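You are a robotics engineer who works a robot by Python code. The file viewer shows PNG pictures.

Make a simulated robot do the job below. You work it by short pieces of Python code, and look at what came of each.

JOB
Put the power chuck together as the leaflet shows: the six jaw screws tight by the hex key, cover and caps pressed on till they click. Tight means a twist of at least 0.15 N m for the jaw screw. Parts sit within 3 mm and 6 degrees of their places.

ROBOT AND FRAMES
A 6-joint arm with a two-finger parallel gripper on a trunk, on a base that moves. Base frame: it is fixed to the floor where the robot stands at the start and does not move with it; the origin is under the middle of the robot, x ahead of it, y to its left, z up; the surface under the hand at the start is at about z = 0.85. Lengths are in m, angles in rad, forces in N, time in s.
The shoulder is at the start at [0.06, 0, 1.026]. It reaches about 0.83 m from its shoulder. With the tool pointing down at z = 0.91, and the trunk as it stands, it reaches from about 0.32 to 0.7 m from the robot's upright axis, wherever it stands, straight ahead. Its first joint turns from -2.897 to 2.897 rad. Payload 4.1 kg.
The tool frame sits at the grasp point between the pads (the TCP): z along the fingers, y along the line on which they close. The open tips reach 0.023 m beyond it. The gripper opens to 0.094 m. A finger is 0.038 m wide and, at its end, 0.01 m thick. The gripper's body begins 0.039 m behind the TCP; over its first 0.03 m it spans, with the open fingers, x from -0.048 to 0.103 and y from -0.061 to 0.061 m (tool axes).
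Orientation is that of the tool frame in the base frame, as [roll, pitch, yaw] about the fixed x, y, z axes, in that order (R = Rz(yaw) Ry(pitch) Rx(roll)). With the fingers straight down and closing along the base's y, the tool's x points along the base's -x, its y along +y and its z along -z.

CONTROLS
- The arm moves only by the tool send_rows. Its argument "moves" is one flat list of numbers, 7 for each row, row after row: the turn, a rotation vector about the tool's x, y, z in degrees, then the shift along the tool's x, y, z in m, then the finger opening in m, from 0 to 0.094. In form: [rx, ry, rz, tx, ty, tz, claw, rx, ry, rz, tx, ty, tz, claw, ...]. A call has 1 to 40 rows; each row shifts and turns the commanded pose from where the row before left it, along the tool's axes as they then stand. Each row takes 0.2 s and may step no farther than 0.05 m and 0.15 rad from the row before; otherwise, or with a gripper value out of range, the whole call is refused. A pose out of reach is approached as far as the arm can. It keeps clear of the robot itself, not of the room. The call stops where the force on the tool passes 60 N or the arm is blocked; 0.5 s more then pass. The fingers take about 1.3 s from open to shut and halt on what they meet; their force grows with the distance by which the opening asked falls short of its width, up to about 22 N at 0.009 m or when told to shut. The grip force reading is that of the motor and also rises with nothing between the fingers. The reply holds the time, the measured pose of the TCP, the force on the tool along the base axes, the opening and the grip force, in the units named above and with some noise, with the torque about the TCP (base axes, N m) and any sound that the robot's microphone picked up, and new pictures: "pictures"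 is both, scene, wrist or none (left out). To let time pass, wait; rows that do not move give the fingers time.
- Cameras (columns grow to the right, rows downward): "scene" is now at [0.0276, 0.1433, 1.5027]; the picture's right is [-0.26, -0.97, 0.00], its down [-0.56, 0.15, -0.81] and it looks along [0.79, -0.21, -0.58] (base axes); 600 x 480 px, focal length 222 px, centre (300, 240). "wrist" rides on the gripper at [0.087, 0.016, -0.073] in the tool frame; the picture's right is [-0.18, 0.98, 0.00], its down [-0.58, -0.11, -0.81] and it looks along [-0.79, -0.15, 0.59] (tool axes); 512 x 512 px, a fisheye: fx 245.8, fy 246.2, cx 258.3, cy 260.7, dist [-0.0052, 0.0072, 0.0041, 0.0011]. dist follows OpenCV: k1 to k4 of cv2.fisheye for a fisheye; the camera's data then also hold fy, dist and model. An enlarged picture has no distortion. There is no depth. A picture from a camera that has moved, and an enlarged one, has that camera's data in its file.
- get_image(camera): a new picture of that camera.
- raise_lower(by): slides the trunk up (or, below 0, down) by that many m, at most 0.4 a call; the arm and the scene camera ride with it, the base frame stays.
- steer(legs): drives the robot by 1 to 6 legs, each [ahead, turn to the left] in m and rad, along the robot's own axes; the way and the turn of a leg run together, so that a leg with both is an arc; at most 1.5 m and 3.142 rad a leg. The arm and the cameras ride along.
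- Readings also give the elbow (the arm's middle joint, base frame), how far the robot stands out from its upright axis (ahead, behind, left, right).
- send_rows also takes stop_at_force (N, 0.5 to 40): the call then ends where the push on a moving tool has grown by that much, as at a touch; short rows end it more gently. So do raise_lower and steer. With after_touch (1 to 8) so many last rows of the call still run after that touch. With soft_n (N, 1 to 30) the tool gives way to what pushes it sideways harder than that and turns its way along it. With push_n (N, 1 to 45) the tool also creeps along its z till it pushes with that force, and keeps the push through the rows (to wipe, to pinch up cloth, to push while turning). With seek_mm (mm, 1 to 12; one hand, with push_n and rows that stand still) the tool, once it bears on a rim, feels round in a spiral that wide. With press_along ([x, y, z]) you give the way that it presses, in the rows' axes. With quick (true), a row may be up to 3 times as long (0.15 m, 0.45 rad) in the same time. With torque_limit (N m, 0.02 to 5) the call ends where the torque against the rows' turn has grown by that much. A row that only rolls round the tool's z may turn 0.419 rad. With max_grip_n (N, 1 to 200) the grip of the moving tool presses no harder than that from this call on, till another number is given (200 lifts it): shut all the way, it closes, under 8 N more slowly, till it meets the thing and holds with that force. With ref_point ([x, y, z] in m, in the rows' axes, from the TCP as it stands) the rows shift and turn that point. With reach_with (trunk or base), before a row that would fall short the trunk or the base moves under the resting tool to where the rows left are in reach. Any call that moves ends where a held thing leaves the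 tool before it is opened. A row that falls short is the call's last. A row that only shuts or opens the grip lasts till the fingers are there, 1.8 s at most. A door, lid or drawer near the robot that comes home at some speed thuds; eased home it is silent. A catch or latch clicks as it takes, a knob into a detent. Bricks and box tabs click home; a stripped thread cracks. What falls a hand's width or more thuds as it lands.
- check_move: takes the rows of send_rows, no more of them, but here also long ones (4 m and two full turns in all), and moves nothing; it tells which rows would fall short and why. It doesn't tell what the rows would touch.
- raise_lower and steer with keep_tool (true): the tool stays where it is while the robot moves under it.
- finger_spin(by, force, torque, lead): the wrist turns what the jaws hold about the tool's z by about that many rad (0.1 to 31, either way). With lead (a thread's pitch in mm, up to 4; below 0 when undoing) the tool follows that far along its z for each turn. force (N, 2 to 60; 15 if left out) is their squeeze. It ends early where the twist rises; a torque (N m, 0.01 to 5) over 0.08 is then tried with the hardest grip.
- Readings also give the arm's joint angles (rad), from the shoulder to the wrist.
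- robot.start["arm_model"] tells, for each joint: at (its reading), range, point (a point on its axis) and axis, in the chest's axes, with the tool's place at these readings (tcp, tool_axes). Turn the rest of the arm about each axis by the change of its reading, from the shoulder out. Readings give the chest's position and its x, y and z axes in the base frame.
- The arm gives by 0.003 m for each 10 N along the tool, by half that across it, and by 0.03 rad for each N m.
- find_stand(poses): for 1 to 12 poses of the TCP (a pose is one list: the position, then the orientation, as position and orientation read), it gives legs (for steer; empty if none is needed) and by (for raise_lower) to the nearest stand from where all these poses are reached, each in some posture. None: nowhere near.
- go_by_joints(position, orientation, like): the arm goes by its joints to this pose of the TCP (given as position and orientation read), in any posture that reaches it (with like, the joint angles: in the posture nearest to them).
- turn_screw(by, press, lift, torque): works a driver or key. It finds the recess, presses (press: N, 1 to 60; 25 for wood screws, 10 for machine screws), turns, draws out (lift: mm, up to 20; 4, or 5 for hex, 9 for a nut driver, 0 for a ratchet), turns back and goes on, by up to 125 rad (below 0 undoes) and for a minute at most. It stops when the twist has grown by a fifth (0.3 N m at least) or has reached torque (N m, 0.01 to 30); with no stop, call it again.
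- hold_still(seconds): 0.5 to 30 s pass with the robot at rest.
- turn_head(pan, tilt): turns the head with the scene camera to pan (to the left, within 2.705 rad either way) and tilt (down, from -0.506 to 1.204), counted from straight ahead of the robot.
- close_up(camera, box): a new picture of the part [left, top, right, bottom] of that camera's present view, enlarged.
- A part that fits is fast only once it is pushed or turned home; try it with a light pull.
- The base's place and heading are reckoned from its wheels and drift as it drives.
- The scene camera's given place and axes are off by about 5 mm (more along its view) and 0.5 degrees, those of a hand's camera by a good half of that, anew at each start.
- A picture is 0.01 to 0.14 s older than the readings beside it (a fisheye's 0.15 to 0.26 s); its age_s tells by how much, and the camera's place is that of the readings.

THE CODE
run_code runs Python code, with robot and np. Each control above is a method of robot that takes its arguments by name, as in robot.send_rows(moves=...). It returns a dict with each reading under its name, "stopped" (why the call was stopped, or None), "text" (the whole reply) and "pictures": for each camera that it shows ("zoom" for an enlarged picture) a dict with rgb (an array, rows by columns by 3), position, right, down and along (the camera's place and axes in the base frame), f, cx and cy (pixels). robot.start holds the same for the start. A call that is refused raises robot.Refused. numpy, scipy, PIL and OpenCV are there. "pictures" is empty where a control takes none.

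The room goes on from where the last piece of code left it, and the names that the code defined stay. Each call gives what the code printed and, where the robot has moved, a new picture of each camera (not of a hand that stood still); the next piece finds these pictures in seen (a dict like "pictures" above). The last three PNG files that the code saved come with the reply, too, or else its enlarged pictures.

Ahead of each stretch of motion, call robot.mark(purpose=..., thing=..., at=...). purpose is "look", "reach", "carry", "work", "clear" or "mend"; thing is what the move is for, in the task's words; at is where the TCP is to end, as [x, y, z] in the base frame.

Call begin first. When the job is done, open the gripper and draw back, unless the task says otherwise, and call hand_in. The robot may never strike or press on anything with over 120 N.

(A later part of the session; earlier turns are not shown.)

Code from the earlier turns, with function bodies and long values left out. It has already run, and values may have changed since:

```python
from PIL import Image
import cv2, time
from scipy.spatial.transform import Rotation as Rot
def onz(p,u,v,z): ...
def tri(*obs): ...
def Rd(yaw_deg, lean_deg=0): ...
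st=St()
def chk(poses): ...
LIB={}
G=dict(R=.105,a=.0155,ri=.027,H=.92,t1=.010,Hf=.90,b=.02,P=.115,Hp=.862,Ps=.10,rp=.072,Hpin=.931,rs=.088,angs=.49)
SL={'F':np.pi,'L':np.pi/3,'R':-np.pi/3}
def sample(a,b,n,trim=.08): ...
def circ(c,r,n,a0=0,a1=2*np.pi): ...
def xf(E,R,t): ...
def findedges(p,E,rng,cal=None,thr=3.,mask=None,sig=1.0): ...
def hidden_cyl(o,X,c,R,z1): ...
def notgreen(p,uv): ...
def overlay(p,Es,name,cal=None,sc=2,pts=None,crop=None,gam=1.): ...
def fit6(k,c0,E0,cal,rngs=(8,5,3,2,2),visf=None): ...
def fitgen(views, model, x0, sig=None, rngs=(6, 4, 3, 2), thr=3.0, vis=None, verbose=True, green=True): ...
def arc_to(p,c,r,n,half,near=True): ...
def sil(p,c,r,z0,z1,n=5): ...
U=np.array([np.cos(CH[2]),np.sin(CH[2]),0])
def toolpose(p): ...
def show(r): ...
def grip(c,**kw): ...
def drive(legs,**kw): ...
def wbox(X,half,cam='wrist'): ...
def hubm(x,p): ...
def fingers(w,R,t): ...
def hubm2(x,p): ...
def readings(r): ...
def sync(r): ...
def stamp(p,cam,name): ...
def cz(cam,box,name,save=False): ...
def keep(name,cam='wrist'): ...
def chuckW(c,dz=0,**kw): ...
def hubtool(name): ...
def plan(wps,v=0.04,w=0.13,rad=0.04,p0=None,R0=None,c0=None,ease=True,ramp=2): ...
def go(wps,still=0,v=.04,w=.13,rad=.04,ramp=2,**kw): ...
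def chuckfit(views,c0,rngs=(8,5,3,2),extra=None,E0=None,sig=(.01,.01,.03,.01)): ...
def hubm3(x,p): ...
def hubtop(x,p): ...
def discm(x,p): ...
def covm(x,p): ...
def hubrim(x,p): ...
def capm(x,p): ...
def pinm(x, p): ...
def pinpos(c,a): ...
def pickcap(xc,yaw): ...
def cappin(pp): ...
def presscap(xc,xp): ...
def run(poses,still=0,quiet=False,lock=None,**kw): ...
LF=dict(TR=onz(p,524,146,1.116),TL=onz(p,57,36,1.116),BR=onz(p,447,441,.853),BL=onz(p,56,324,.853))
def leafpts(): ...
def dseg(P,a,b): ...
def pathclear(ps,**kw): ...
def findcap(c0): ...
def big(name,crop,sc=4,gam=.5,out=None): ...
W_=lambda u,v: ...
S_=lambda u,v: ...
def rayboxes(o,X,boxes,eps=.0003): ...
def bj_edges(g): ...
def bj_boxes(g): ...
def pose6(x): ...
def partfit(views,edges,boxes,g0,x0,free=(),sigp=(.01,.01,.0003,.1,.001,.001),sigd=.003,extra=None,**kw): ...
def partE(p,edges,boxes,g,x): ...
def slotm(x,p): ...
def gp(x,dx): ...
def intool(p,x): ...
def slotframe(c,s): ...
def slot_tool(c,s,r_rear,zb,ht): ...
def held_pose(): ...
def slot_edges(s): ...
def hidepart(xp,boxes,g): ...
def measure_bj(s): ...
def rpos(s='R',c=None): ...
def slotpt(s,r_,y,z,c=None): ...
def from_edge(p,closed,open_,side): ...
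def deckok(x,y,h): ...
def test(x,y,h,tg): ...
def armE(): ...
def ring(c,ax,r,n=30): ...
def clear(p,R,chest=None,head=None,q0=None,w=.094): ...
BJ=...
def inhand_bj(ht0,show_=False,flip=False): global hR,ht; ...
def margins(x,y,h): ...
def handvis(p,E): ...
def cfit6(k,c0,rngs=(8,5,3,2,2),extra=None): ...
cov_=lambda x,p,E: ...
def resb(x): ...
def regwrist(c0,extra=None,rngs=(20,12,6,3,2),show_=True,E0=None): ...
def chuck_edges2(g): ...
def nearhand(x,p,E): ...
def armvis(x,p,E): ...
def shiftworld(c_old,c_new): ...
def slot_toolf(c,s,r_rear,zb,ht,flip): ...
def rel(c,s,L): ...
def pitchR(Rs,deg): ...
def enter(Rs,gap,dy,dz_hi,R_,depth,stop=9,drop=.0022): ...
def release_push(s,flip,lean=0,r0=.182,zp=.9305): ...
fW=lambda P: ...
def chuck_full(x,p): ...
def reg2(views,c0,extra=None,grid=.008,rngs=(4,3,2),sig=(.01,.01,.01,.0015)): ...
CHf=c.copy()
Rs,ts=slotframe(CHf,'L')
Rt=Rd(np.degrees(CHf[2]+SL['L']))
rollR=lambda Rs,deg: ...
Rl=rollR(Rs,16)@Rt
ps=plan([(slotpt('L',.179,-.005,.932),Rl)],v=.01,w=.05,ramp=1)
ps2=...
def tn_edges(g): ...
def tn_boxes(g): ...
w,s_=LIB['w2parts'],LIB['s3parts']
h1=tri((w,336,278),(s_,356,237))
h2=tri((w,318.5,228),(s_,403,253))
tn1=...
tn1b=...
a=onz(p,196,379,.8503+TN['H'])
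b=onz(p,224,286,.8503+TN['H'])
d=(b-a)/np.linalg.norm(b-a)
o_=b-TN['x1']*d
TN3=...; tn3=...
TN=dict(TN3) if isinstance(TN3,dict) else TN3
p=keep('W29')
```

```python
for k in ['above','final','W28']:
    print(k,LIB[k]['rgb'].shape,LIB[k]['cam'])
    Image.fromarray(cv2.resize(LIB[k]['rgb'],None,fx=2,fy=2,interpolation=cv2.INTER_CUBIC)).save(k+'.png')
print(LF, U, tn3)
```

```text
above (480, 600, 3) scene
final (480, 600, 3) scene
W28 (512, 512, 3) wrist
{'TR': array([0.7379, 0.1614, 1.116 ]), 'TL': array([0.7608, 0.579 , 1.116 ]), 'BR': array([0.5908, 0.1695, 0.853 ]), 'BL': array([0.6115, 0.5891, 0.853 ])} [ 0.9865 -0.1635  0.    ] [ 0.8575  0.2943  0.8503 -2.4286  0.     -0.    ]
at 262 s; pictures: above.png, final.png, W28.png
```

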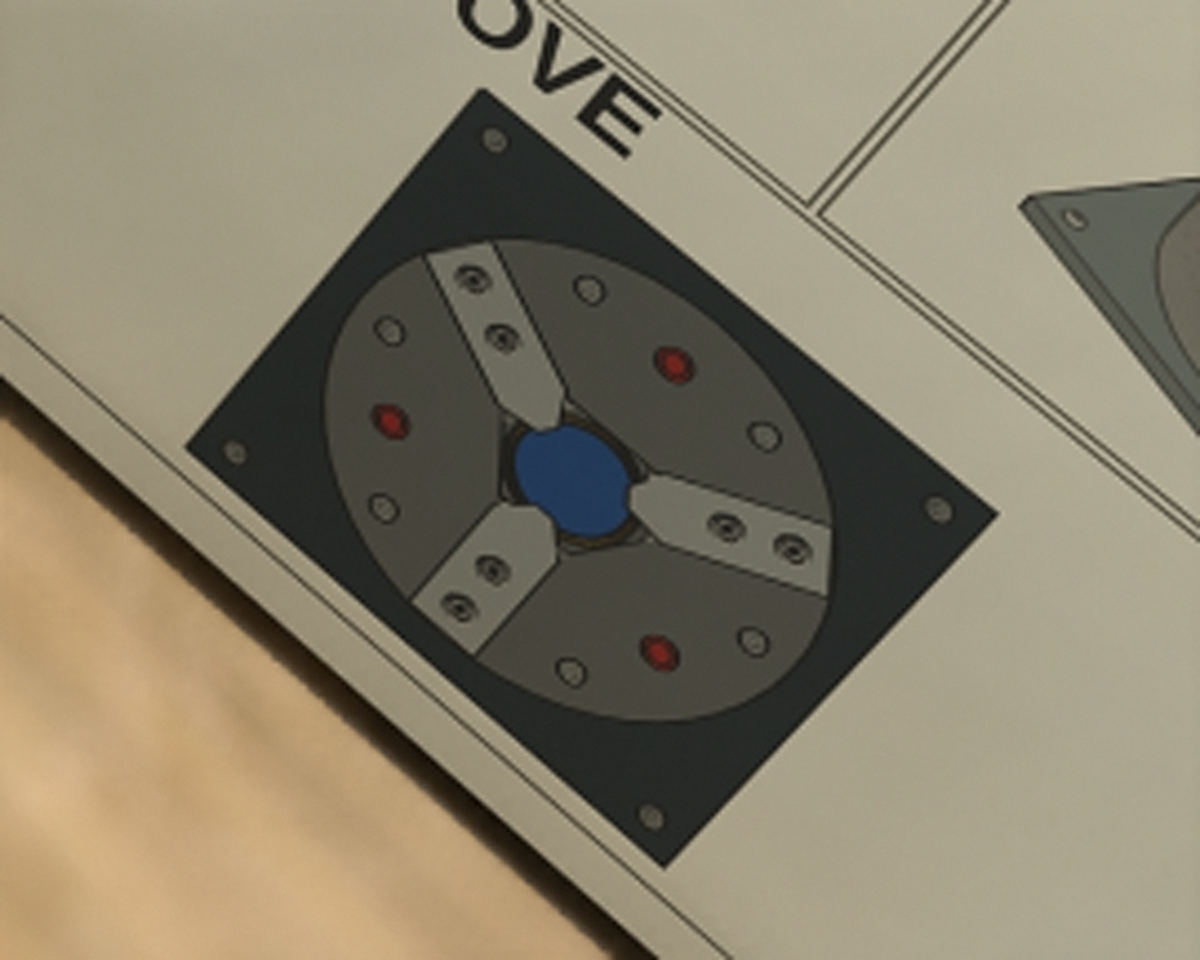

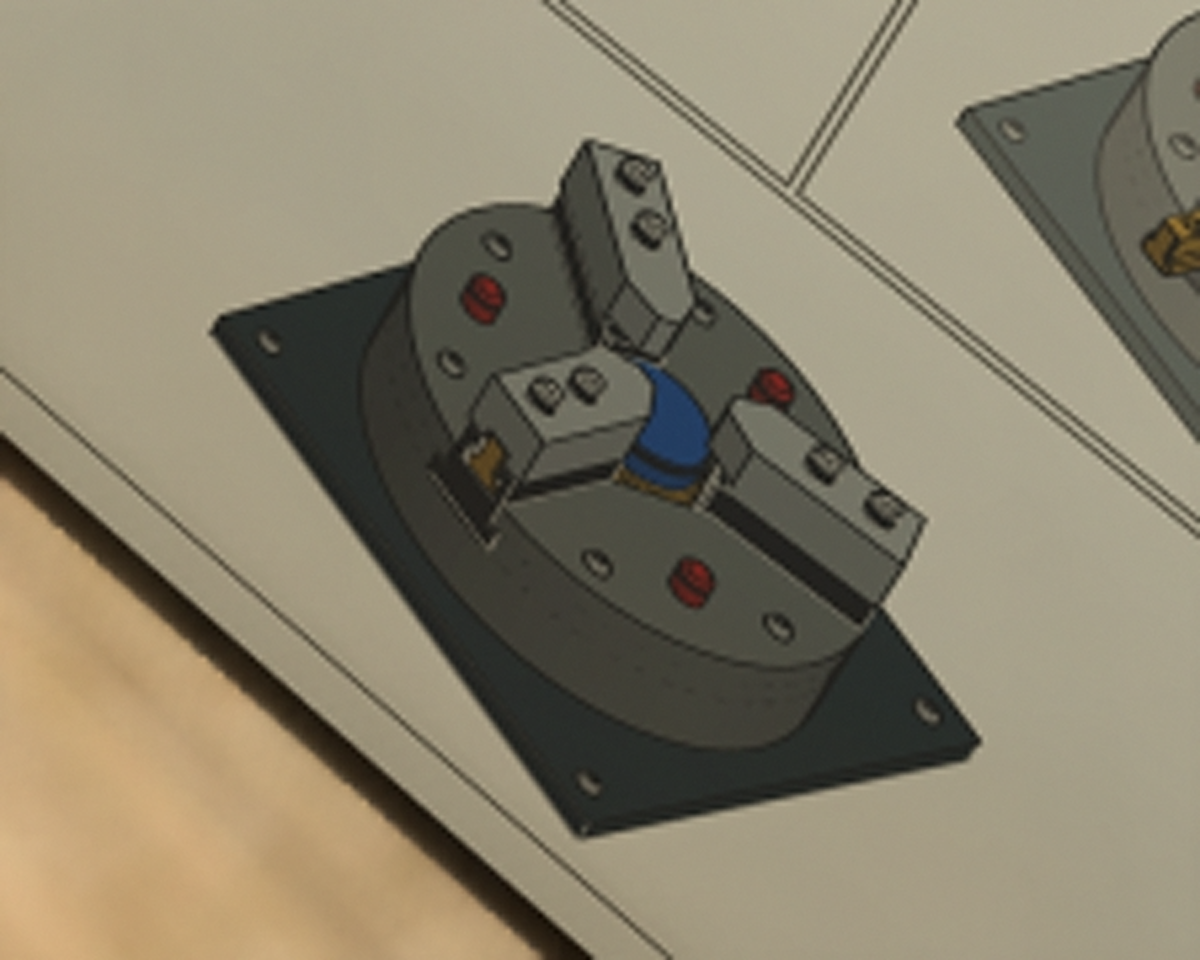

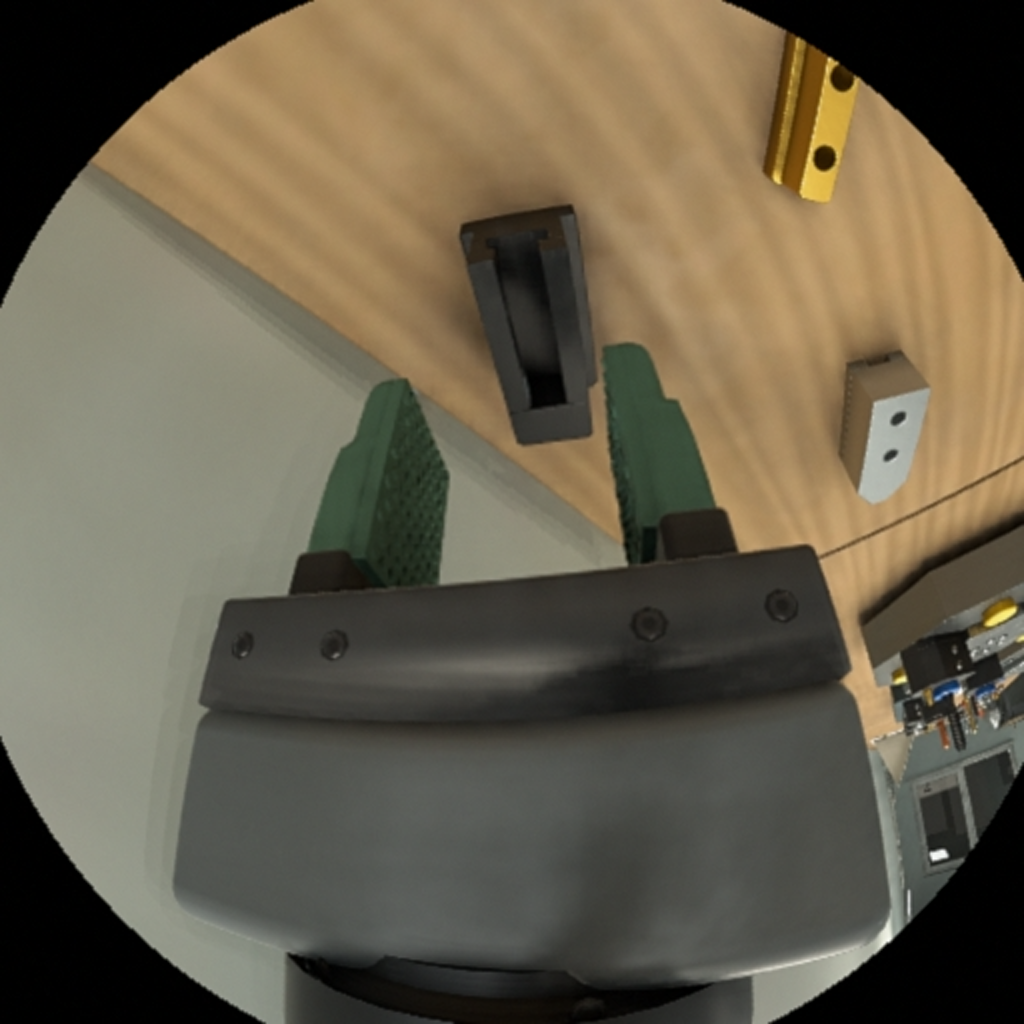

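```python
g3=gp(tn3,-.011);Rp=Rd(np.degrees(tn3[3])+180)
a=slotpt('L',.127,0,.94);b=slotpt('L',.127,0,.975)
wps=[(a,),(b+[.01,-.005,0],),([.86,.12,.975],Rp,.02),([g3[0]+.004,g3[1]-.02,.955],Rp,.04),([g3[0],g3[1],.922],Rp,.04)]
ps=plan(wps,v=.035)
for p,R,c in ps: print(np.round(p,3),clear(p,R,w=c)[:3])
chk(ps);
```

```text
[0.717 0.083 0.938] (0.025, 'hand', 0.0)
[0.723 0.082 0.96 ] (0.026, 'hand', 0.0)
[0.741 0.084 0.972] (0.023, 'hand', 0.0)
[0.775 0.094 0.975] (0.034, 'wrist', 0.0)
[0.806 0.103 0.975] (0.046, 'wrist', 0.0)
[0.835 0.114 0.975] (0.062, 'hand', 0.0)
[0.855 0.132 0.973] (0.073, 'fore', 0.0)
[0.862 0.16  0.97 ] (0.074, 'fore', 0.0)
[0.864 0.192 0.966] (0.072, 'fore', 0.0)
[0.866 0.224 0.962] (0.07, 'fore', 0.0)
[0.868 0.259 0.957] (0.067, 'fore', 0.0)
[0.868 0.286 0.945] (0.06, 'fore', 0.0)
[0.867 0.296 0.931] (0.053, 'fore', 0.0)
[0.866 0.302 0.922] (0.048, 'fore', 0.0)
every row is in reach
at 262 s; pictures: scene, wrist
```

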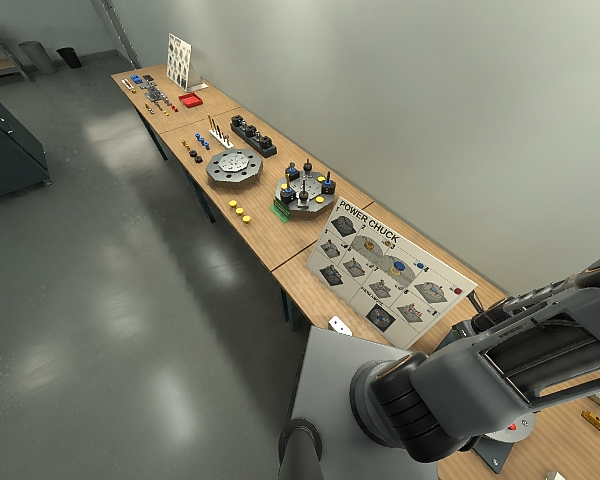

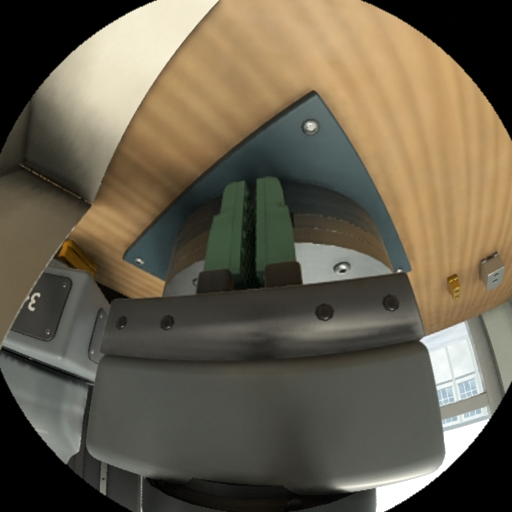

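```python
print(clear(np.r_[g3,.8835],Rp,w=.04)[:3])
robot.mark(purpose='reach',thing='T-nut',at=[g3[0],g3[1],.8835])
r=run(ps,still=2)
cz('wrist',[150,30,380,260],'w29');p=LIB['w29']
x,_=partfit(['w29'],tn_edges,tn_boxes,TN,tn3,rngs=(14,8,5,3,2))
overlay(p,[partE(p,tn_edges,tn_boxes,TN,x)],'w29',sc=2)
```

```text
(0.034, 'fore', 0.0)
t 265.3 p [0.8649 0.3011 0.9216] yaw 40.82 z-axis [ 0.0026 -0.0071 -1.    ] F [1.2, 1.2, -0.3] T [-0.03, -0.03, 0.02] w 0.0398 gf 0.1  
   > mean force: [0.18, 0.06, -0.25]
   cam-cmd [-2.4 -1.  -1. ] tcp-cmd [-1.3 -0.5 -0.6] deg [-0.41 -0.15 -0.03] q [0.229, 0.742, 0.0, 1.808, -0.019, 0.588, 2.705] chest z 1.1538
fit [ 0.856   0.3006  0.8498 -2.4222 -0.0001  0.0001] [173] med px 0.24
at 265 s; pictures: scene, wrist, w29.png
```

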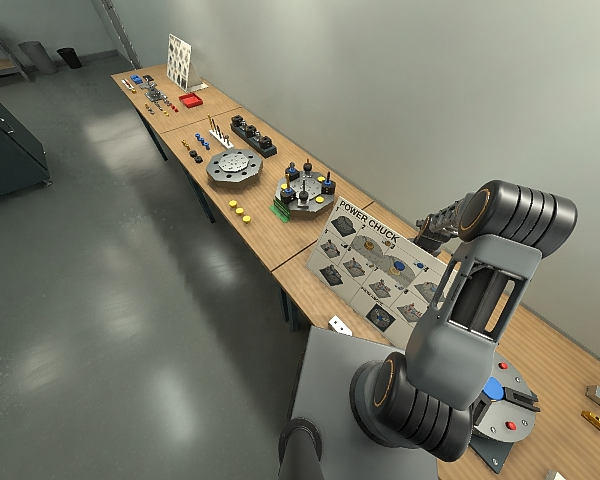

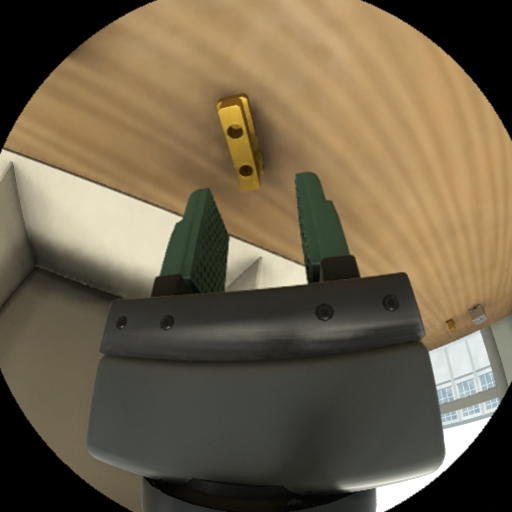

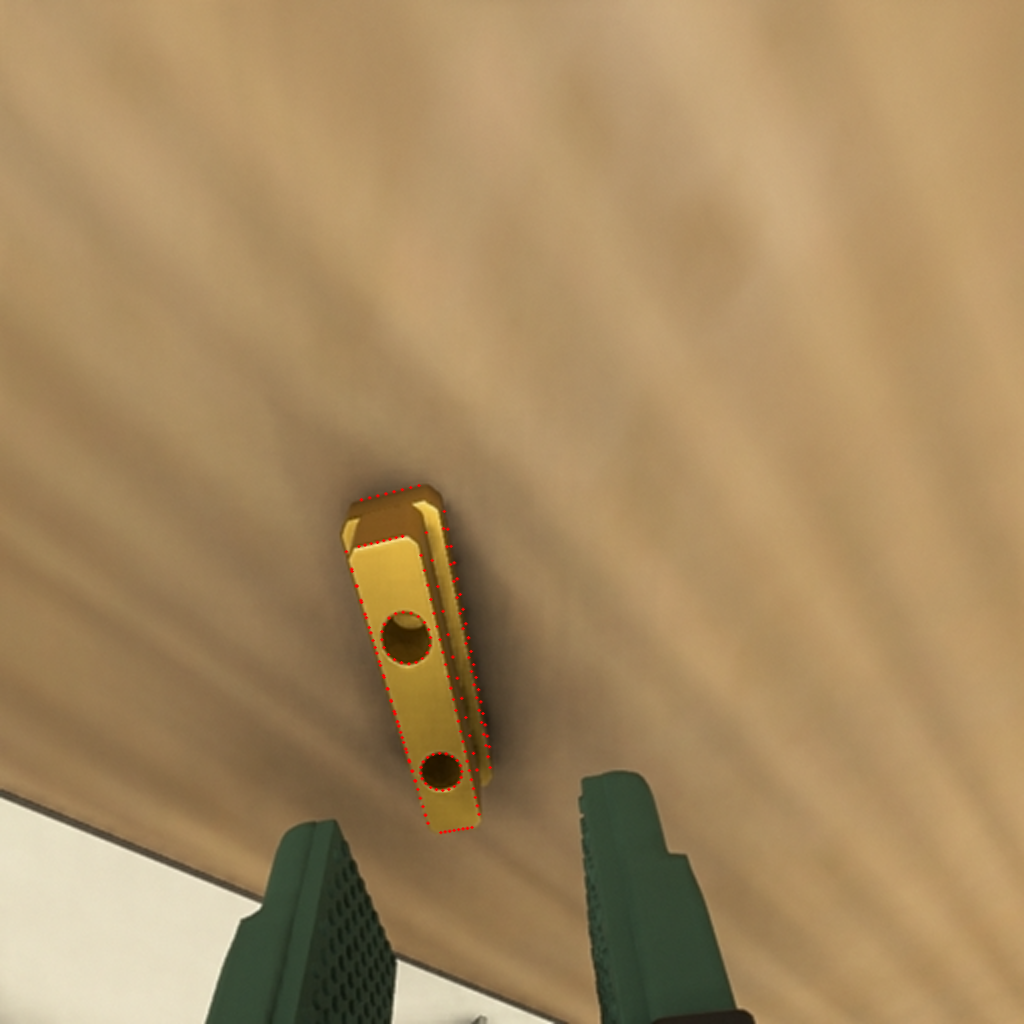

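```python
tn3b=x.copy();g3=gp(x,-.011);Rp=Rd(np.degrees(x[3])+180)
r=go([([g3[0],g3[1],.90],Rp,.03),([g3[0],g3[1],.883],Rp,.026)],v=.014,ramp=1,quiet=True)
r=grip(0.)
r=robot.hold_still(seconds=.5);show(r)
cz('wrist',[150,50,350,250],'w30');p=LIB['w30']
x,g=partfit(['w30'],tn_edges,tn_boxes,TN,tn3b,rngs=(10,6,3,2),sigp=(.01,.01,.001,.1,.02,.02))
overlay(p,[partE(p,tn_edges,tn_boxes,TN,x)],'w30',sc=2);hR,ht=intool(p,x);print(ht,Rot.from_matrix(hR).as_euler('xyz',degrees=True))
```

```text
t 267.7 p [0.8642 0.3078 0.8829] yaw 41.20 z-axis [ 0.0036 -0.0069 -1.    ] F [0.1, -0.3, 0.3] T [0.0, -0.02, -0.03] w 0.0118 gf 22.3  
   > mean force: [-0.17, 0.03, -0.03]
   cam-cmd [-0.4 -0.5  0.5] tcp-cmd [ 0.3  0.1 -1. ] deg [-0.27 -0.14 -0.02] q [0.216, 0.843, 0.0, 1.773, -0.016, 0.522, 2.707] chest z 1.1538
t 268.2 p [0.8642 0.3078 0.8829] yaw 41.20 z-axis [ 0.0036 -0.0069 -1.    ] F [0.9, 0.4, 1.1] T [0.02, 0.01, -0.05] w 0.0117 gf 22.3  
   > mean force: [0.33, 0.42, 0.18]
fit [ 0.8547  0.3004  0.85   -2.4251 -0.0225 -0.0011] [119] med px 0.25
[-0.012  -0.001   0.0329] [ 178.2867   -0.039  -179.8563]
at 268 s; pictures: scene, wrist, w30.png
```

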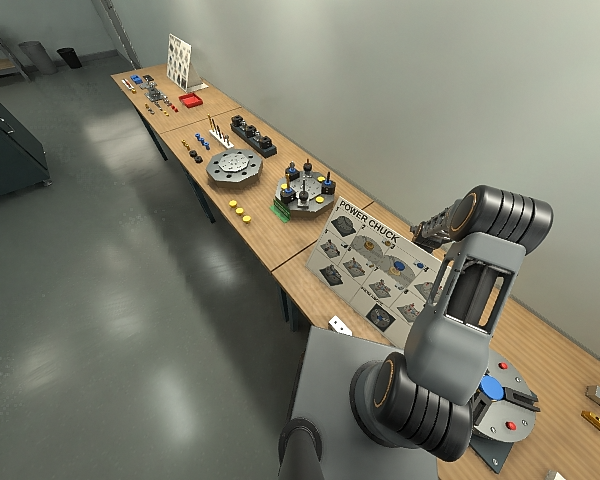

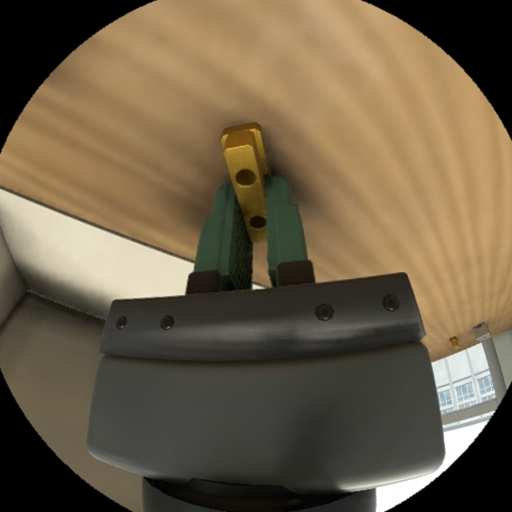

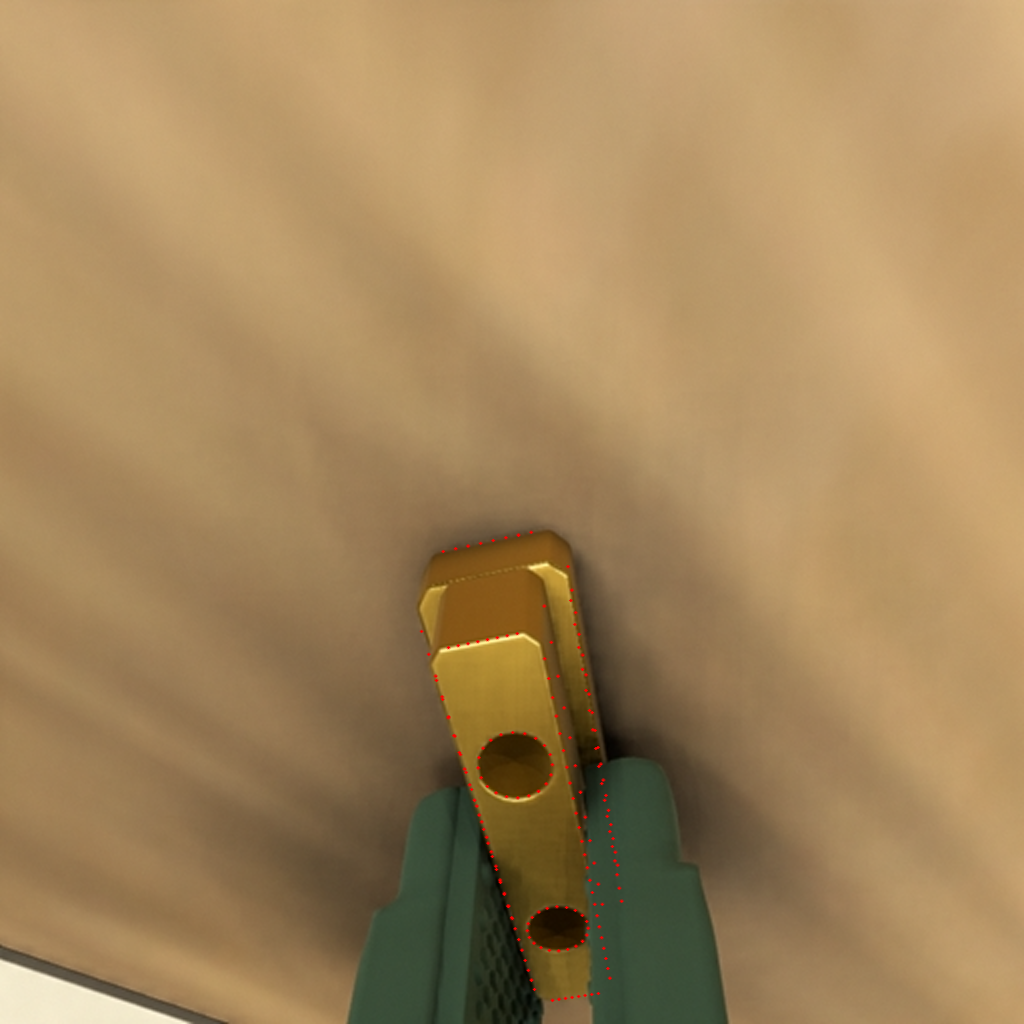

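```python
x,g=partfit(['w30'],tn_edges,tn_boxes,TN,np.r_[x[:4],0,0],rngs=(4,3,2),sigp=(.01,.01,.001,.1,.002,.002))
hR,ht=intool(LIB['w30'],x);print(ht,Rot.from_matrix(hR).as_euler('xyz',degrees=True))
ZF=G['Hf']+BJ['z1']
pL,RL=slot_toolf(CHf,'L',.1025+.006+TN['L'],ZF+.002,ht,False);print(pL)
wps=[(st.cp+[.003,0,.035],),([.885,.24,.955],Rd(75)),([.875,.13,.975],Rd(130)),([.81,.075,.98],Rd(190)),(pL+[.008,-.012,.022],RL),(pL,RL)]
ps=plan(wps,v=.03,w=.14,rad=.03)
for p,R,c in ps: print(np.round(p,3),round(np.degrees(np.arctan2(R[1,0],R[0,0]))),clear(p,R,w=.012)[:3])
```

```text
fit [ 0.8551  0.3001  0.85   -2.425   0.0001 -0.0003] [119] med px 0.28
[-0.0119 -0.0005  0.0329] [ 179.5834   -0.0867 -179.8617]
[0.7325 0.1041 0.9528]
[0.865 0.308 0.893] 41 (0.037, 'fore', 0.0)
[0.866 0.307 0.907] 41 (0.042, 'fore', 0.0)
[0.87  0.297 0.921] 48 (0.05, 'fore', 0.0)
[0.875 0.279 0.934] 56 (0.06, 'fore', 0.0)
[0.879 0.263 0.942] 64 (0.067, 'fore', 0.0)
[0.882 0.248 0.949] 72 (0.073, 'fore', 0.0)
[0.883 0.232 0.955] 79 (0.077, 'fore', 0.0)
[0.883 0.215 0.959] 87 (0.08, 'fore', 0.0)
[0.881 0.199 0.962] 95 (0.081, 'fore', 0.0)
[0.88  0.183 0.965] 103 (0.082, 'fore', 0.0)
[0.878 0.168 0.968] 111 (0.083, 'fore', 0.0)
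[0.877 0.153 0.971] 119 (0.084, 'fore', 0.0)
[0.874 0.141 0.973] 127 (0.071, 'cam', 0.0)
[0.869 0.13  0.974] 135 (0.057, 'cam', 0.0)
[0.861 0.12  0.976] 143 (0.043, 'cam', 0.0)
[0.852 0.111 0.977] 151 (0.029, 'cam', 0.0)
[0.844 0.104 0.977] 159 (0.021, 'cam', 0.0)
[0.835 0.096 0.978] 167 (0.015, 'cam', 0.0)
[0.826 0.089 0.979] 175 (0.03, 'cam', 0.0)
[0.816 0.084 0.979] -177 (0.049, 'cam', 0.0)
[0.805 0.081 0.979] -169 (0.055, 'hand', 0.0)
[0.794 0.08  0.979] -161 (0.05, 'hand', 0.0)
[0.782 0.082 0.978] -153 (0.047, 'hand', 0.0)
[0.768 0.085 0.977] -146 (0.038, 'wrist', 0.0)
[0.75  0.091 0.974] -138 (0.023, 'hand', 0.0)
[0.739 0.095 0.968] -130 (0.013, 'hand', 0.0)
[0.736 0.1   0.961] -129 (0.009, 'hand', 0.0)
[0.733 0.104 0.953] -129 (0.007, 'hand', 0.0)
at 268 s; pictures: none, as the robot has not moved
```

```python
E=np.vstack([sample(LF['BR'],LF['TR'],40),sample(LF['TR'],LF['TL'],40),sample(LF['BR'],LF['BL'],40)])
overlay(LIB['W29'],E,'a',sc=2)
cz('scene',[370,240,520,360],'s14');overlay(LIB['s14'],E,'b',sc=2)
overlay(LIB['S13'],E,'c',sc=5,crop=(290,180,500,360))
```

```text
at 268 s; pictures: a.png, b.png, c.png
```

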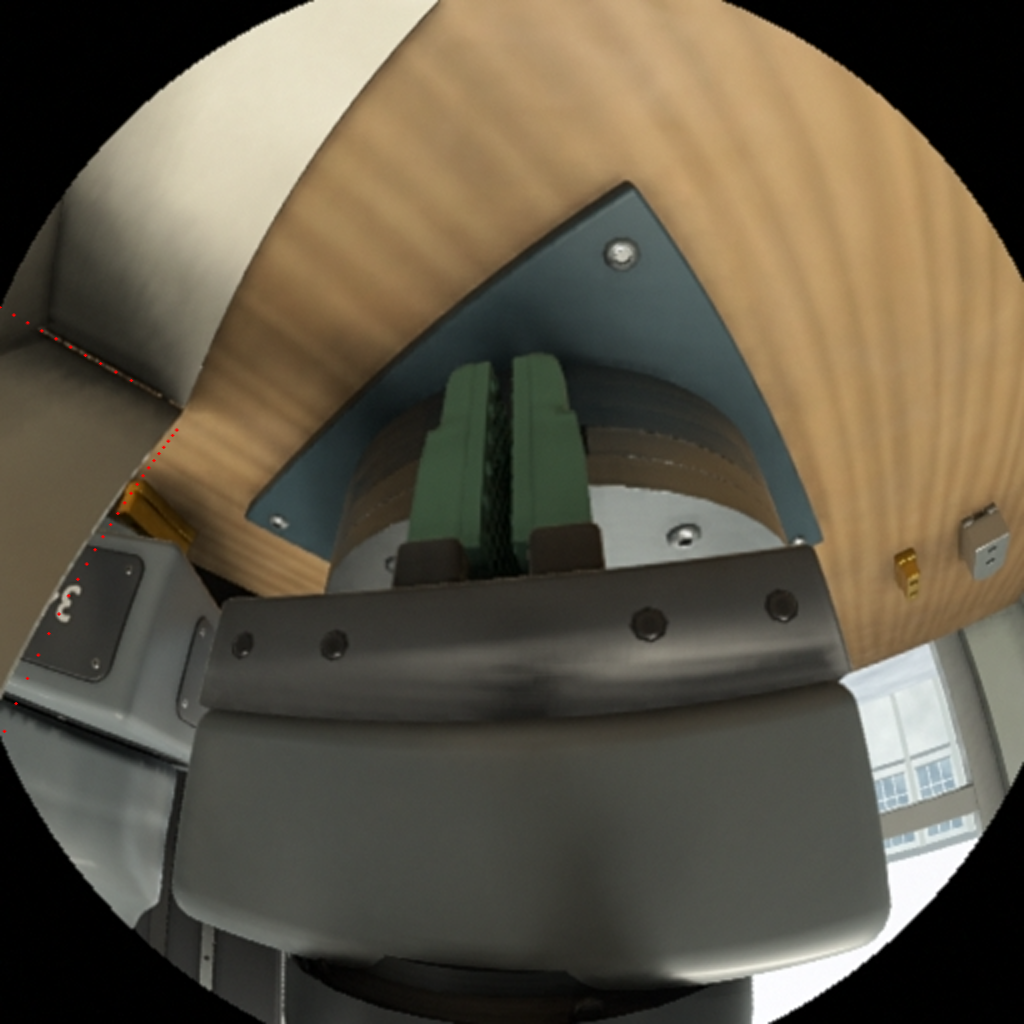

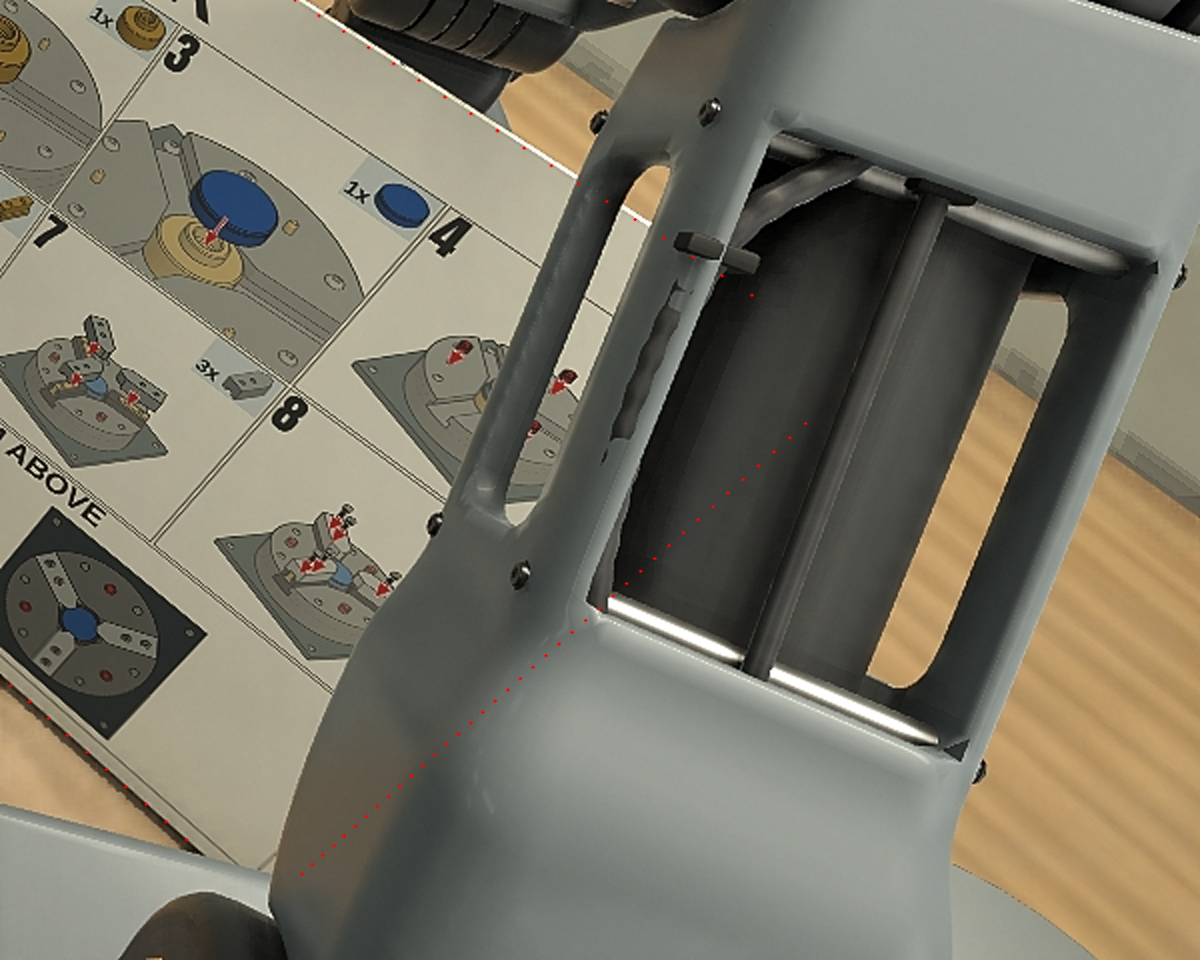

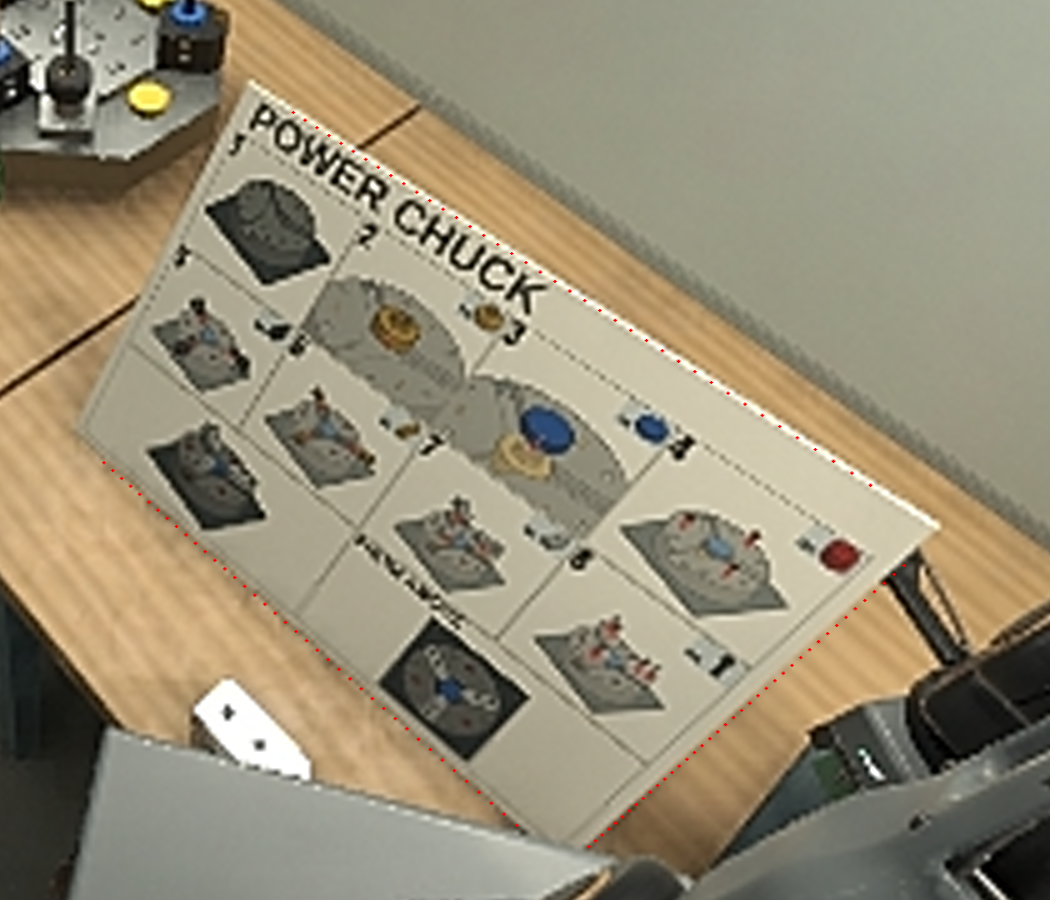

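```python
pL,RL=slot_toolf(CHf,'L',.1025+.005+TN['L'],ZF+.002,ht,False)
wps=[(st.cp+[.003,0,.035],),([.885,.23,.955],Rd(75)),([.875,.115,.975],Rd(130)),([.81,.062,.98],Rd(190)),(pL+[.008,-.014,.02],RL),(pL,RL)]
ps=plan(wps,v=.03,w=.14,rad=.03);pathclear(ps)
robot.mark(purpose='carry',thing='T-nut',at=list(slotpt('L',.122,0,pL[2])))
r=run(ps,still=2)
cz('wrist',[140,30,380,270],'w31');big('w31',(0,0,512,512),2,.6)
```

```text
min clearance (0.007, 'hand') ik err 0.0 end q [ 0.75  0.4   0.    2.34 -0.    0.4  -1.16]
t 274.3 p [0.7317 0.1028 0.9532] yaw 231.24 z-axis [ 0.0078 -0.0058 -1.    ] F [-0.5, 0.7, -1.6] T [0.03, 0.0, -0.01] w 0.0117 gf 21.8  
   > mean force: [0.21, 0.46, -1.62]
   cam-cmd [ 0.1 -1.5  0.1] tcp-cmd [-0.7 -0.3  1.3] deg [-0.33 -0.45 -0.01] q [0.749, 0.398, 0.0, 2.344, -0.01, 0.391, -1.147] chest z 1.1538
at 274 s; pictures: scene, wrist, w31.png
```

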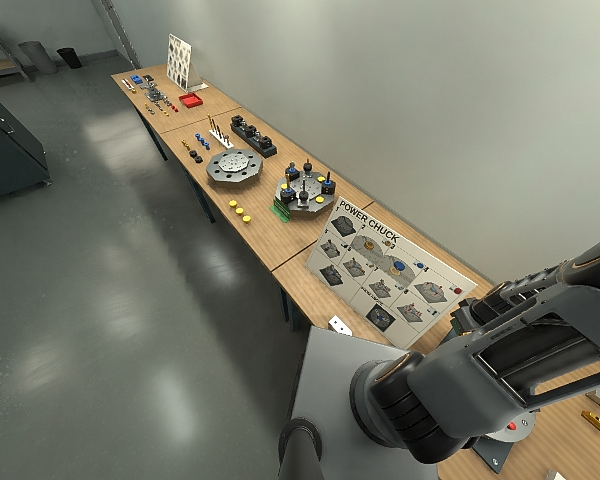

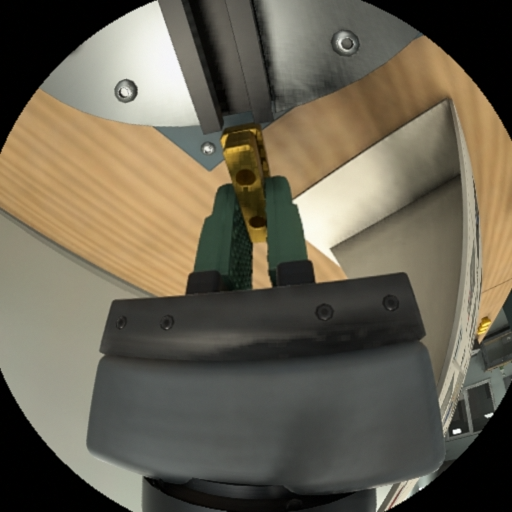

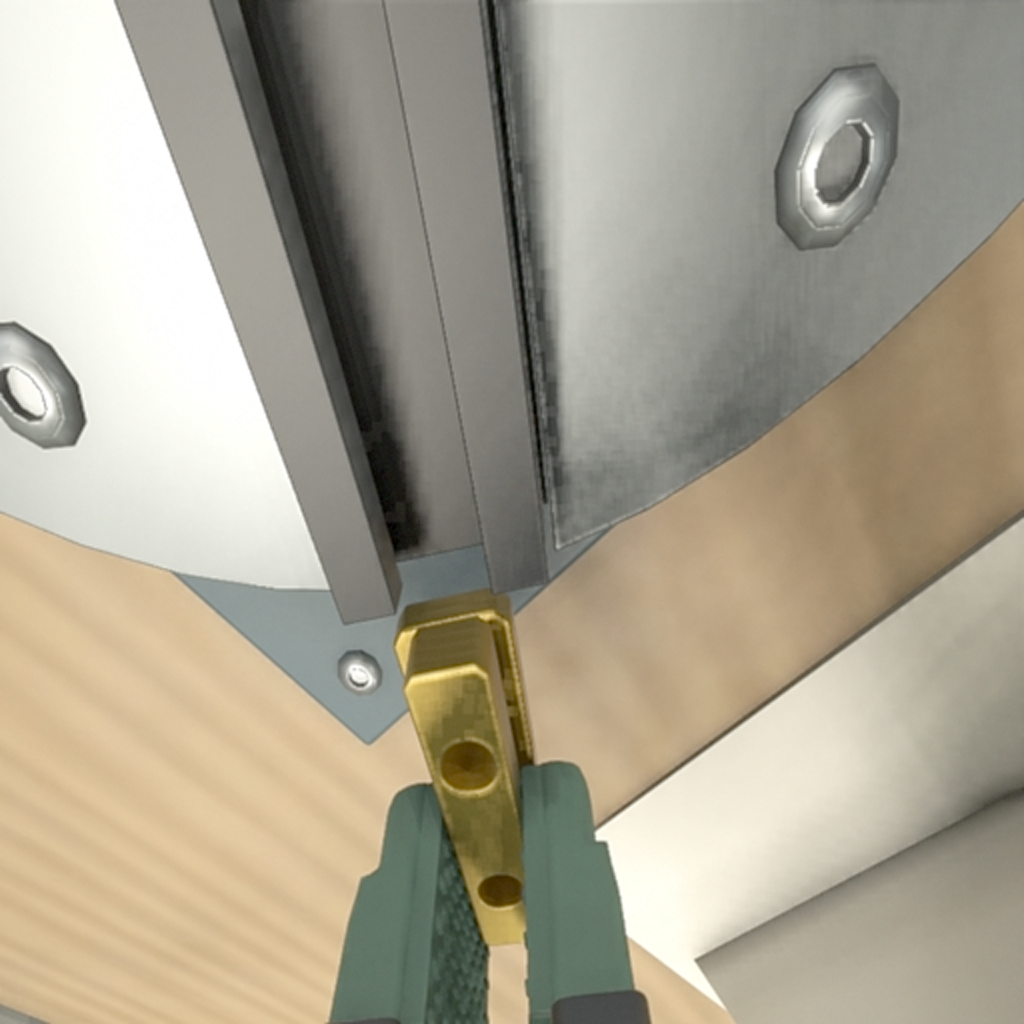

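```python
def bjpose(s,r_=.102): return np.r_[slotpt(s,r_,0,G['Hf']+CHf[3]),CHf[2]+SL[s],0,0]
def bjtop(g):
    L,a,H,s,Ls=[g[k] for k in ('L','a','H','s','Ls')];E=[]
    for k in (1,-1):
        E+=[sample([0,k*a,H],[-L+.004,k*a,H],30,.02),sample([0,k*s,H],[-Ls,k*s,H],30,.02),sample([0,k*s,H],[0,k*a,H],8,.15),sample([0,k*s,g['z2']],[-Ls,k*s,g['z2']],20,.03),sample([0,k*s,H],[0,k*s,g['z2']],4,.2)]
    E+=[sample([-L,-a+.002,H],[-L,a-.002,H],12),sample([-Ls,-s,H],[-Ls,s,H],6,.15),sample([0,-g['sb'],g['z1']],[0,g['sb'],g['z1']],16)]
    return np.vstack(E)
p=LIB['w31']
xn,_=partfit(['w31','w31'],tn_edges,tn_boxes,TN,held_pose(),rngs=(5,3,2),sigp=(.002,.002,.0003,.02,.003,.01))
print('in tool',intool(p,xn)[1],ht)
xb,g=partfit(['w31'],bjtop,bj_boxes,BJ,bjpose('L'),rngs=(10,6,3,2),sigp=(.01,.01,.003,.1,.003,.003),thr=1.5)
overlay(p,[partE(p,tn_edges,tn_boxes,TN,xn),partE(p,bjtop,bj_boxes,BJ,xb)],'w31',sc=2,gam=.6)
def reln(xn,xb):
    Rb,tb=pose6(xb);Rn,tn_=pose6(xn);a=(tn_+Rn@[-TN['L'],0,0]-tb)@Rb-[0,0,BJ['z1']];b=(tn_-tb)@Rb-[0,0,BJ['z1']]
    print('nut lead',np.round(a*1e3,2),'rear',np.round(b*1e3,2));return a,b
reln(xn,xb)
c=reg2(['w31'],CHf,grid=0);R_,t_=slotframe(c,'L');print('bj in chuck',(xb[:3]-t_)@R_)
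```

```text
fit [ 0.7395  0.1123  0.9204  0.9064 -0.0049 -0.0077] [89, 89] med px 0.29
in tool [-0.0123  0.0002  0.0329] [-0.0119 -0.0005  0.0329]
fit [ 0.7006  0.0656  0.8983  0.8943 -0.0002 -0.0056] [134] med px 0.27
nut lead [ 5.7  -1.71 -0.01] rear [60.86 -1.05  0.11]
fit [ 0.6381 -0.0137 -0.1544 -0.0021] [30] med px 0.19
bj in chuck [0.101  0.001  0.9004]
at 274 s; pictures: w31.png
```

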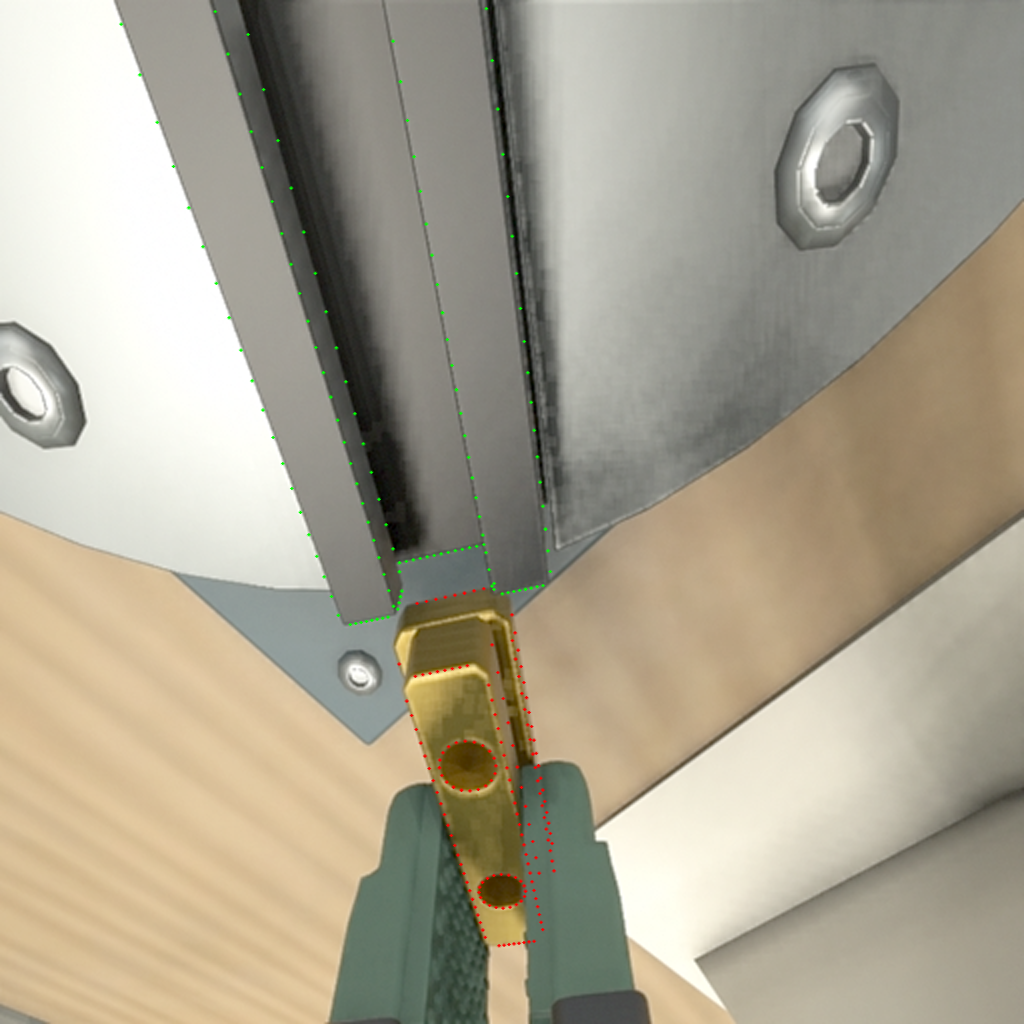

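```python
Rs=slotframe(CHf,'L')[0]
def enter2(Rs,gap,dy,dz_hi,R_,depth,stop=10,drop=.003,up=.0008):
    c0=st.claw;a=st.cp+Rs@[-.001,dy,0]+[0,0,dz_hi];b=a+Rs@[-gap,0,0];c_=b+Rs@[-.0006,0,0]+[0,0,-drop];d=c_+Rs@[-.004,0,0];e=d+Rs@[-(depth-.005),0,0]+[0,0,up]
    ps=[(a,R_,c0)]+plan([(b,)],p0=a,R0=R_,v=.0018,ramp=0)+[(b,R_,c0)]+plan([(c_,)],p0=b,R0=R_,v=.0005,ramp=0)+plan([(d,)],p0=c_,R0=R_,v=.001,ramp=0)+plan([(e,)],p0=d,R0=R_,v=.002,ramp=0)
    return run(ps,stop_at_force=stop,still=2)
robot.mark(purpose='work',thing='T-nut',at=list(slotpt('L',.124,0,st.cp[2])))
c0p=st.cp.copy()
r=enter2(Rs,.0055,.0016,.0003,st.cR,.021)
print((st.cp-c0p)@Rs,(st.m-c0p)@Rs)
cz('wrist',[140,30,380,270],'w32');big('w32',(0,0,512,512),2,.6)
```

```text
t 277.9 p [0.7279 0.1006 0.9535] yaw 231.10 z-axis [ 0.01   -0.004  -0.9999] F [2.4, 3.8, -0.6] T [0.08, -0.08, -0.06] w 0.0117 gf 21.7 STOP: stopped in row 16: the force on the tool changed by as much as was asked; the commanded pose now lies on the row's line, as far along as the tool got
   cam-cmd [14.7 16.7  2. ] tcp-cmd [15.5 18.1  1.2] deg [-0.13 -0.44 -0.14] q [0.763, 0.394, 0.0, 2.356, -0.003, 0.38, -1.164] chest z 1.1538
[-0.0041  0.0016  0.0003] [-0.0041  0.0007 -0.0003]
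at 278 s; pictures: scene, wrist, w32.png
```

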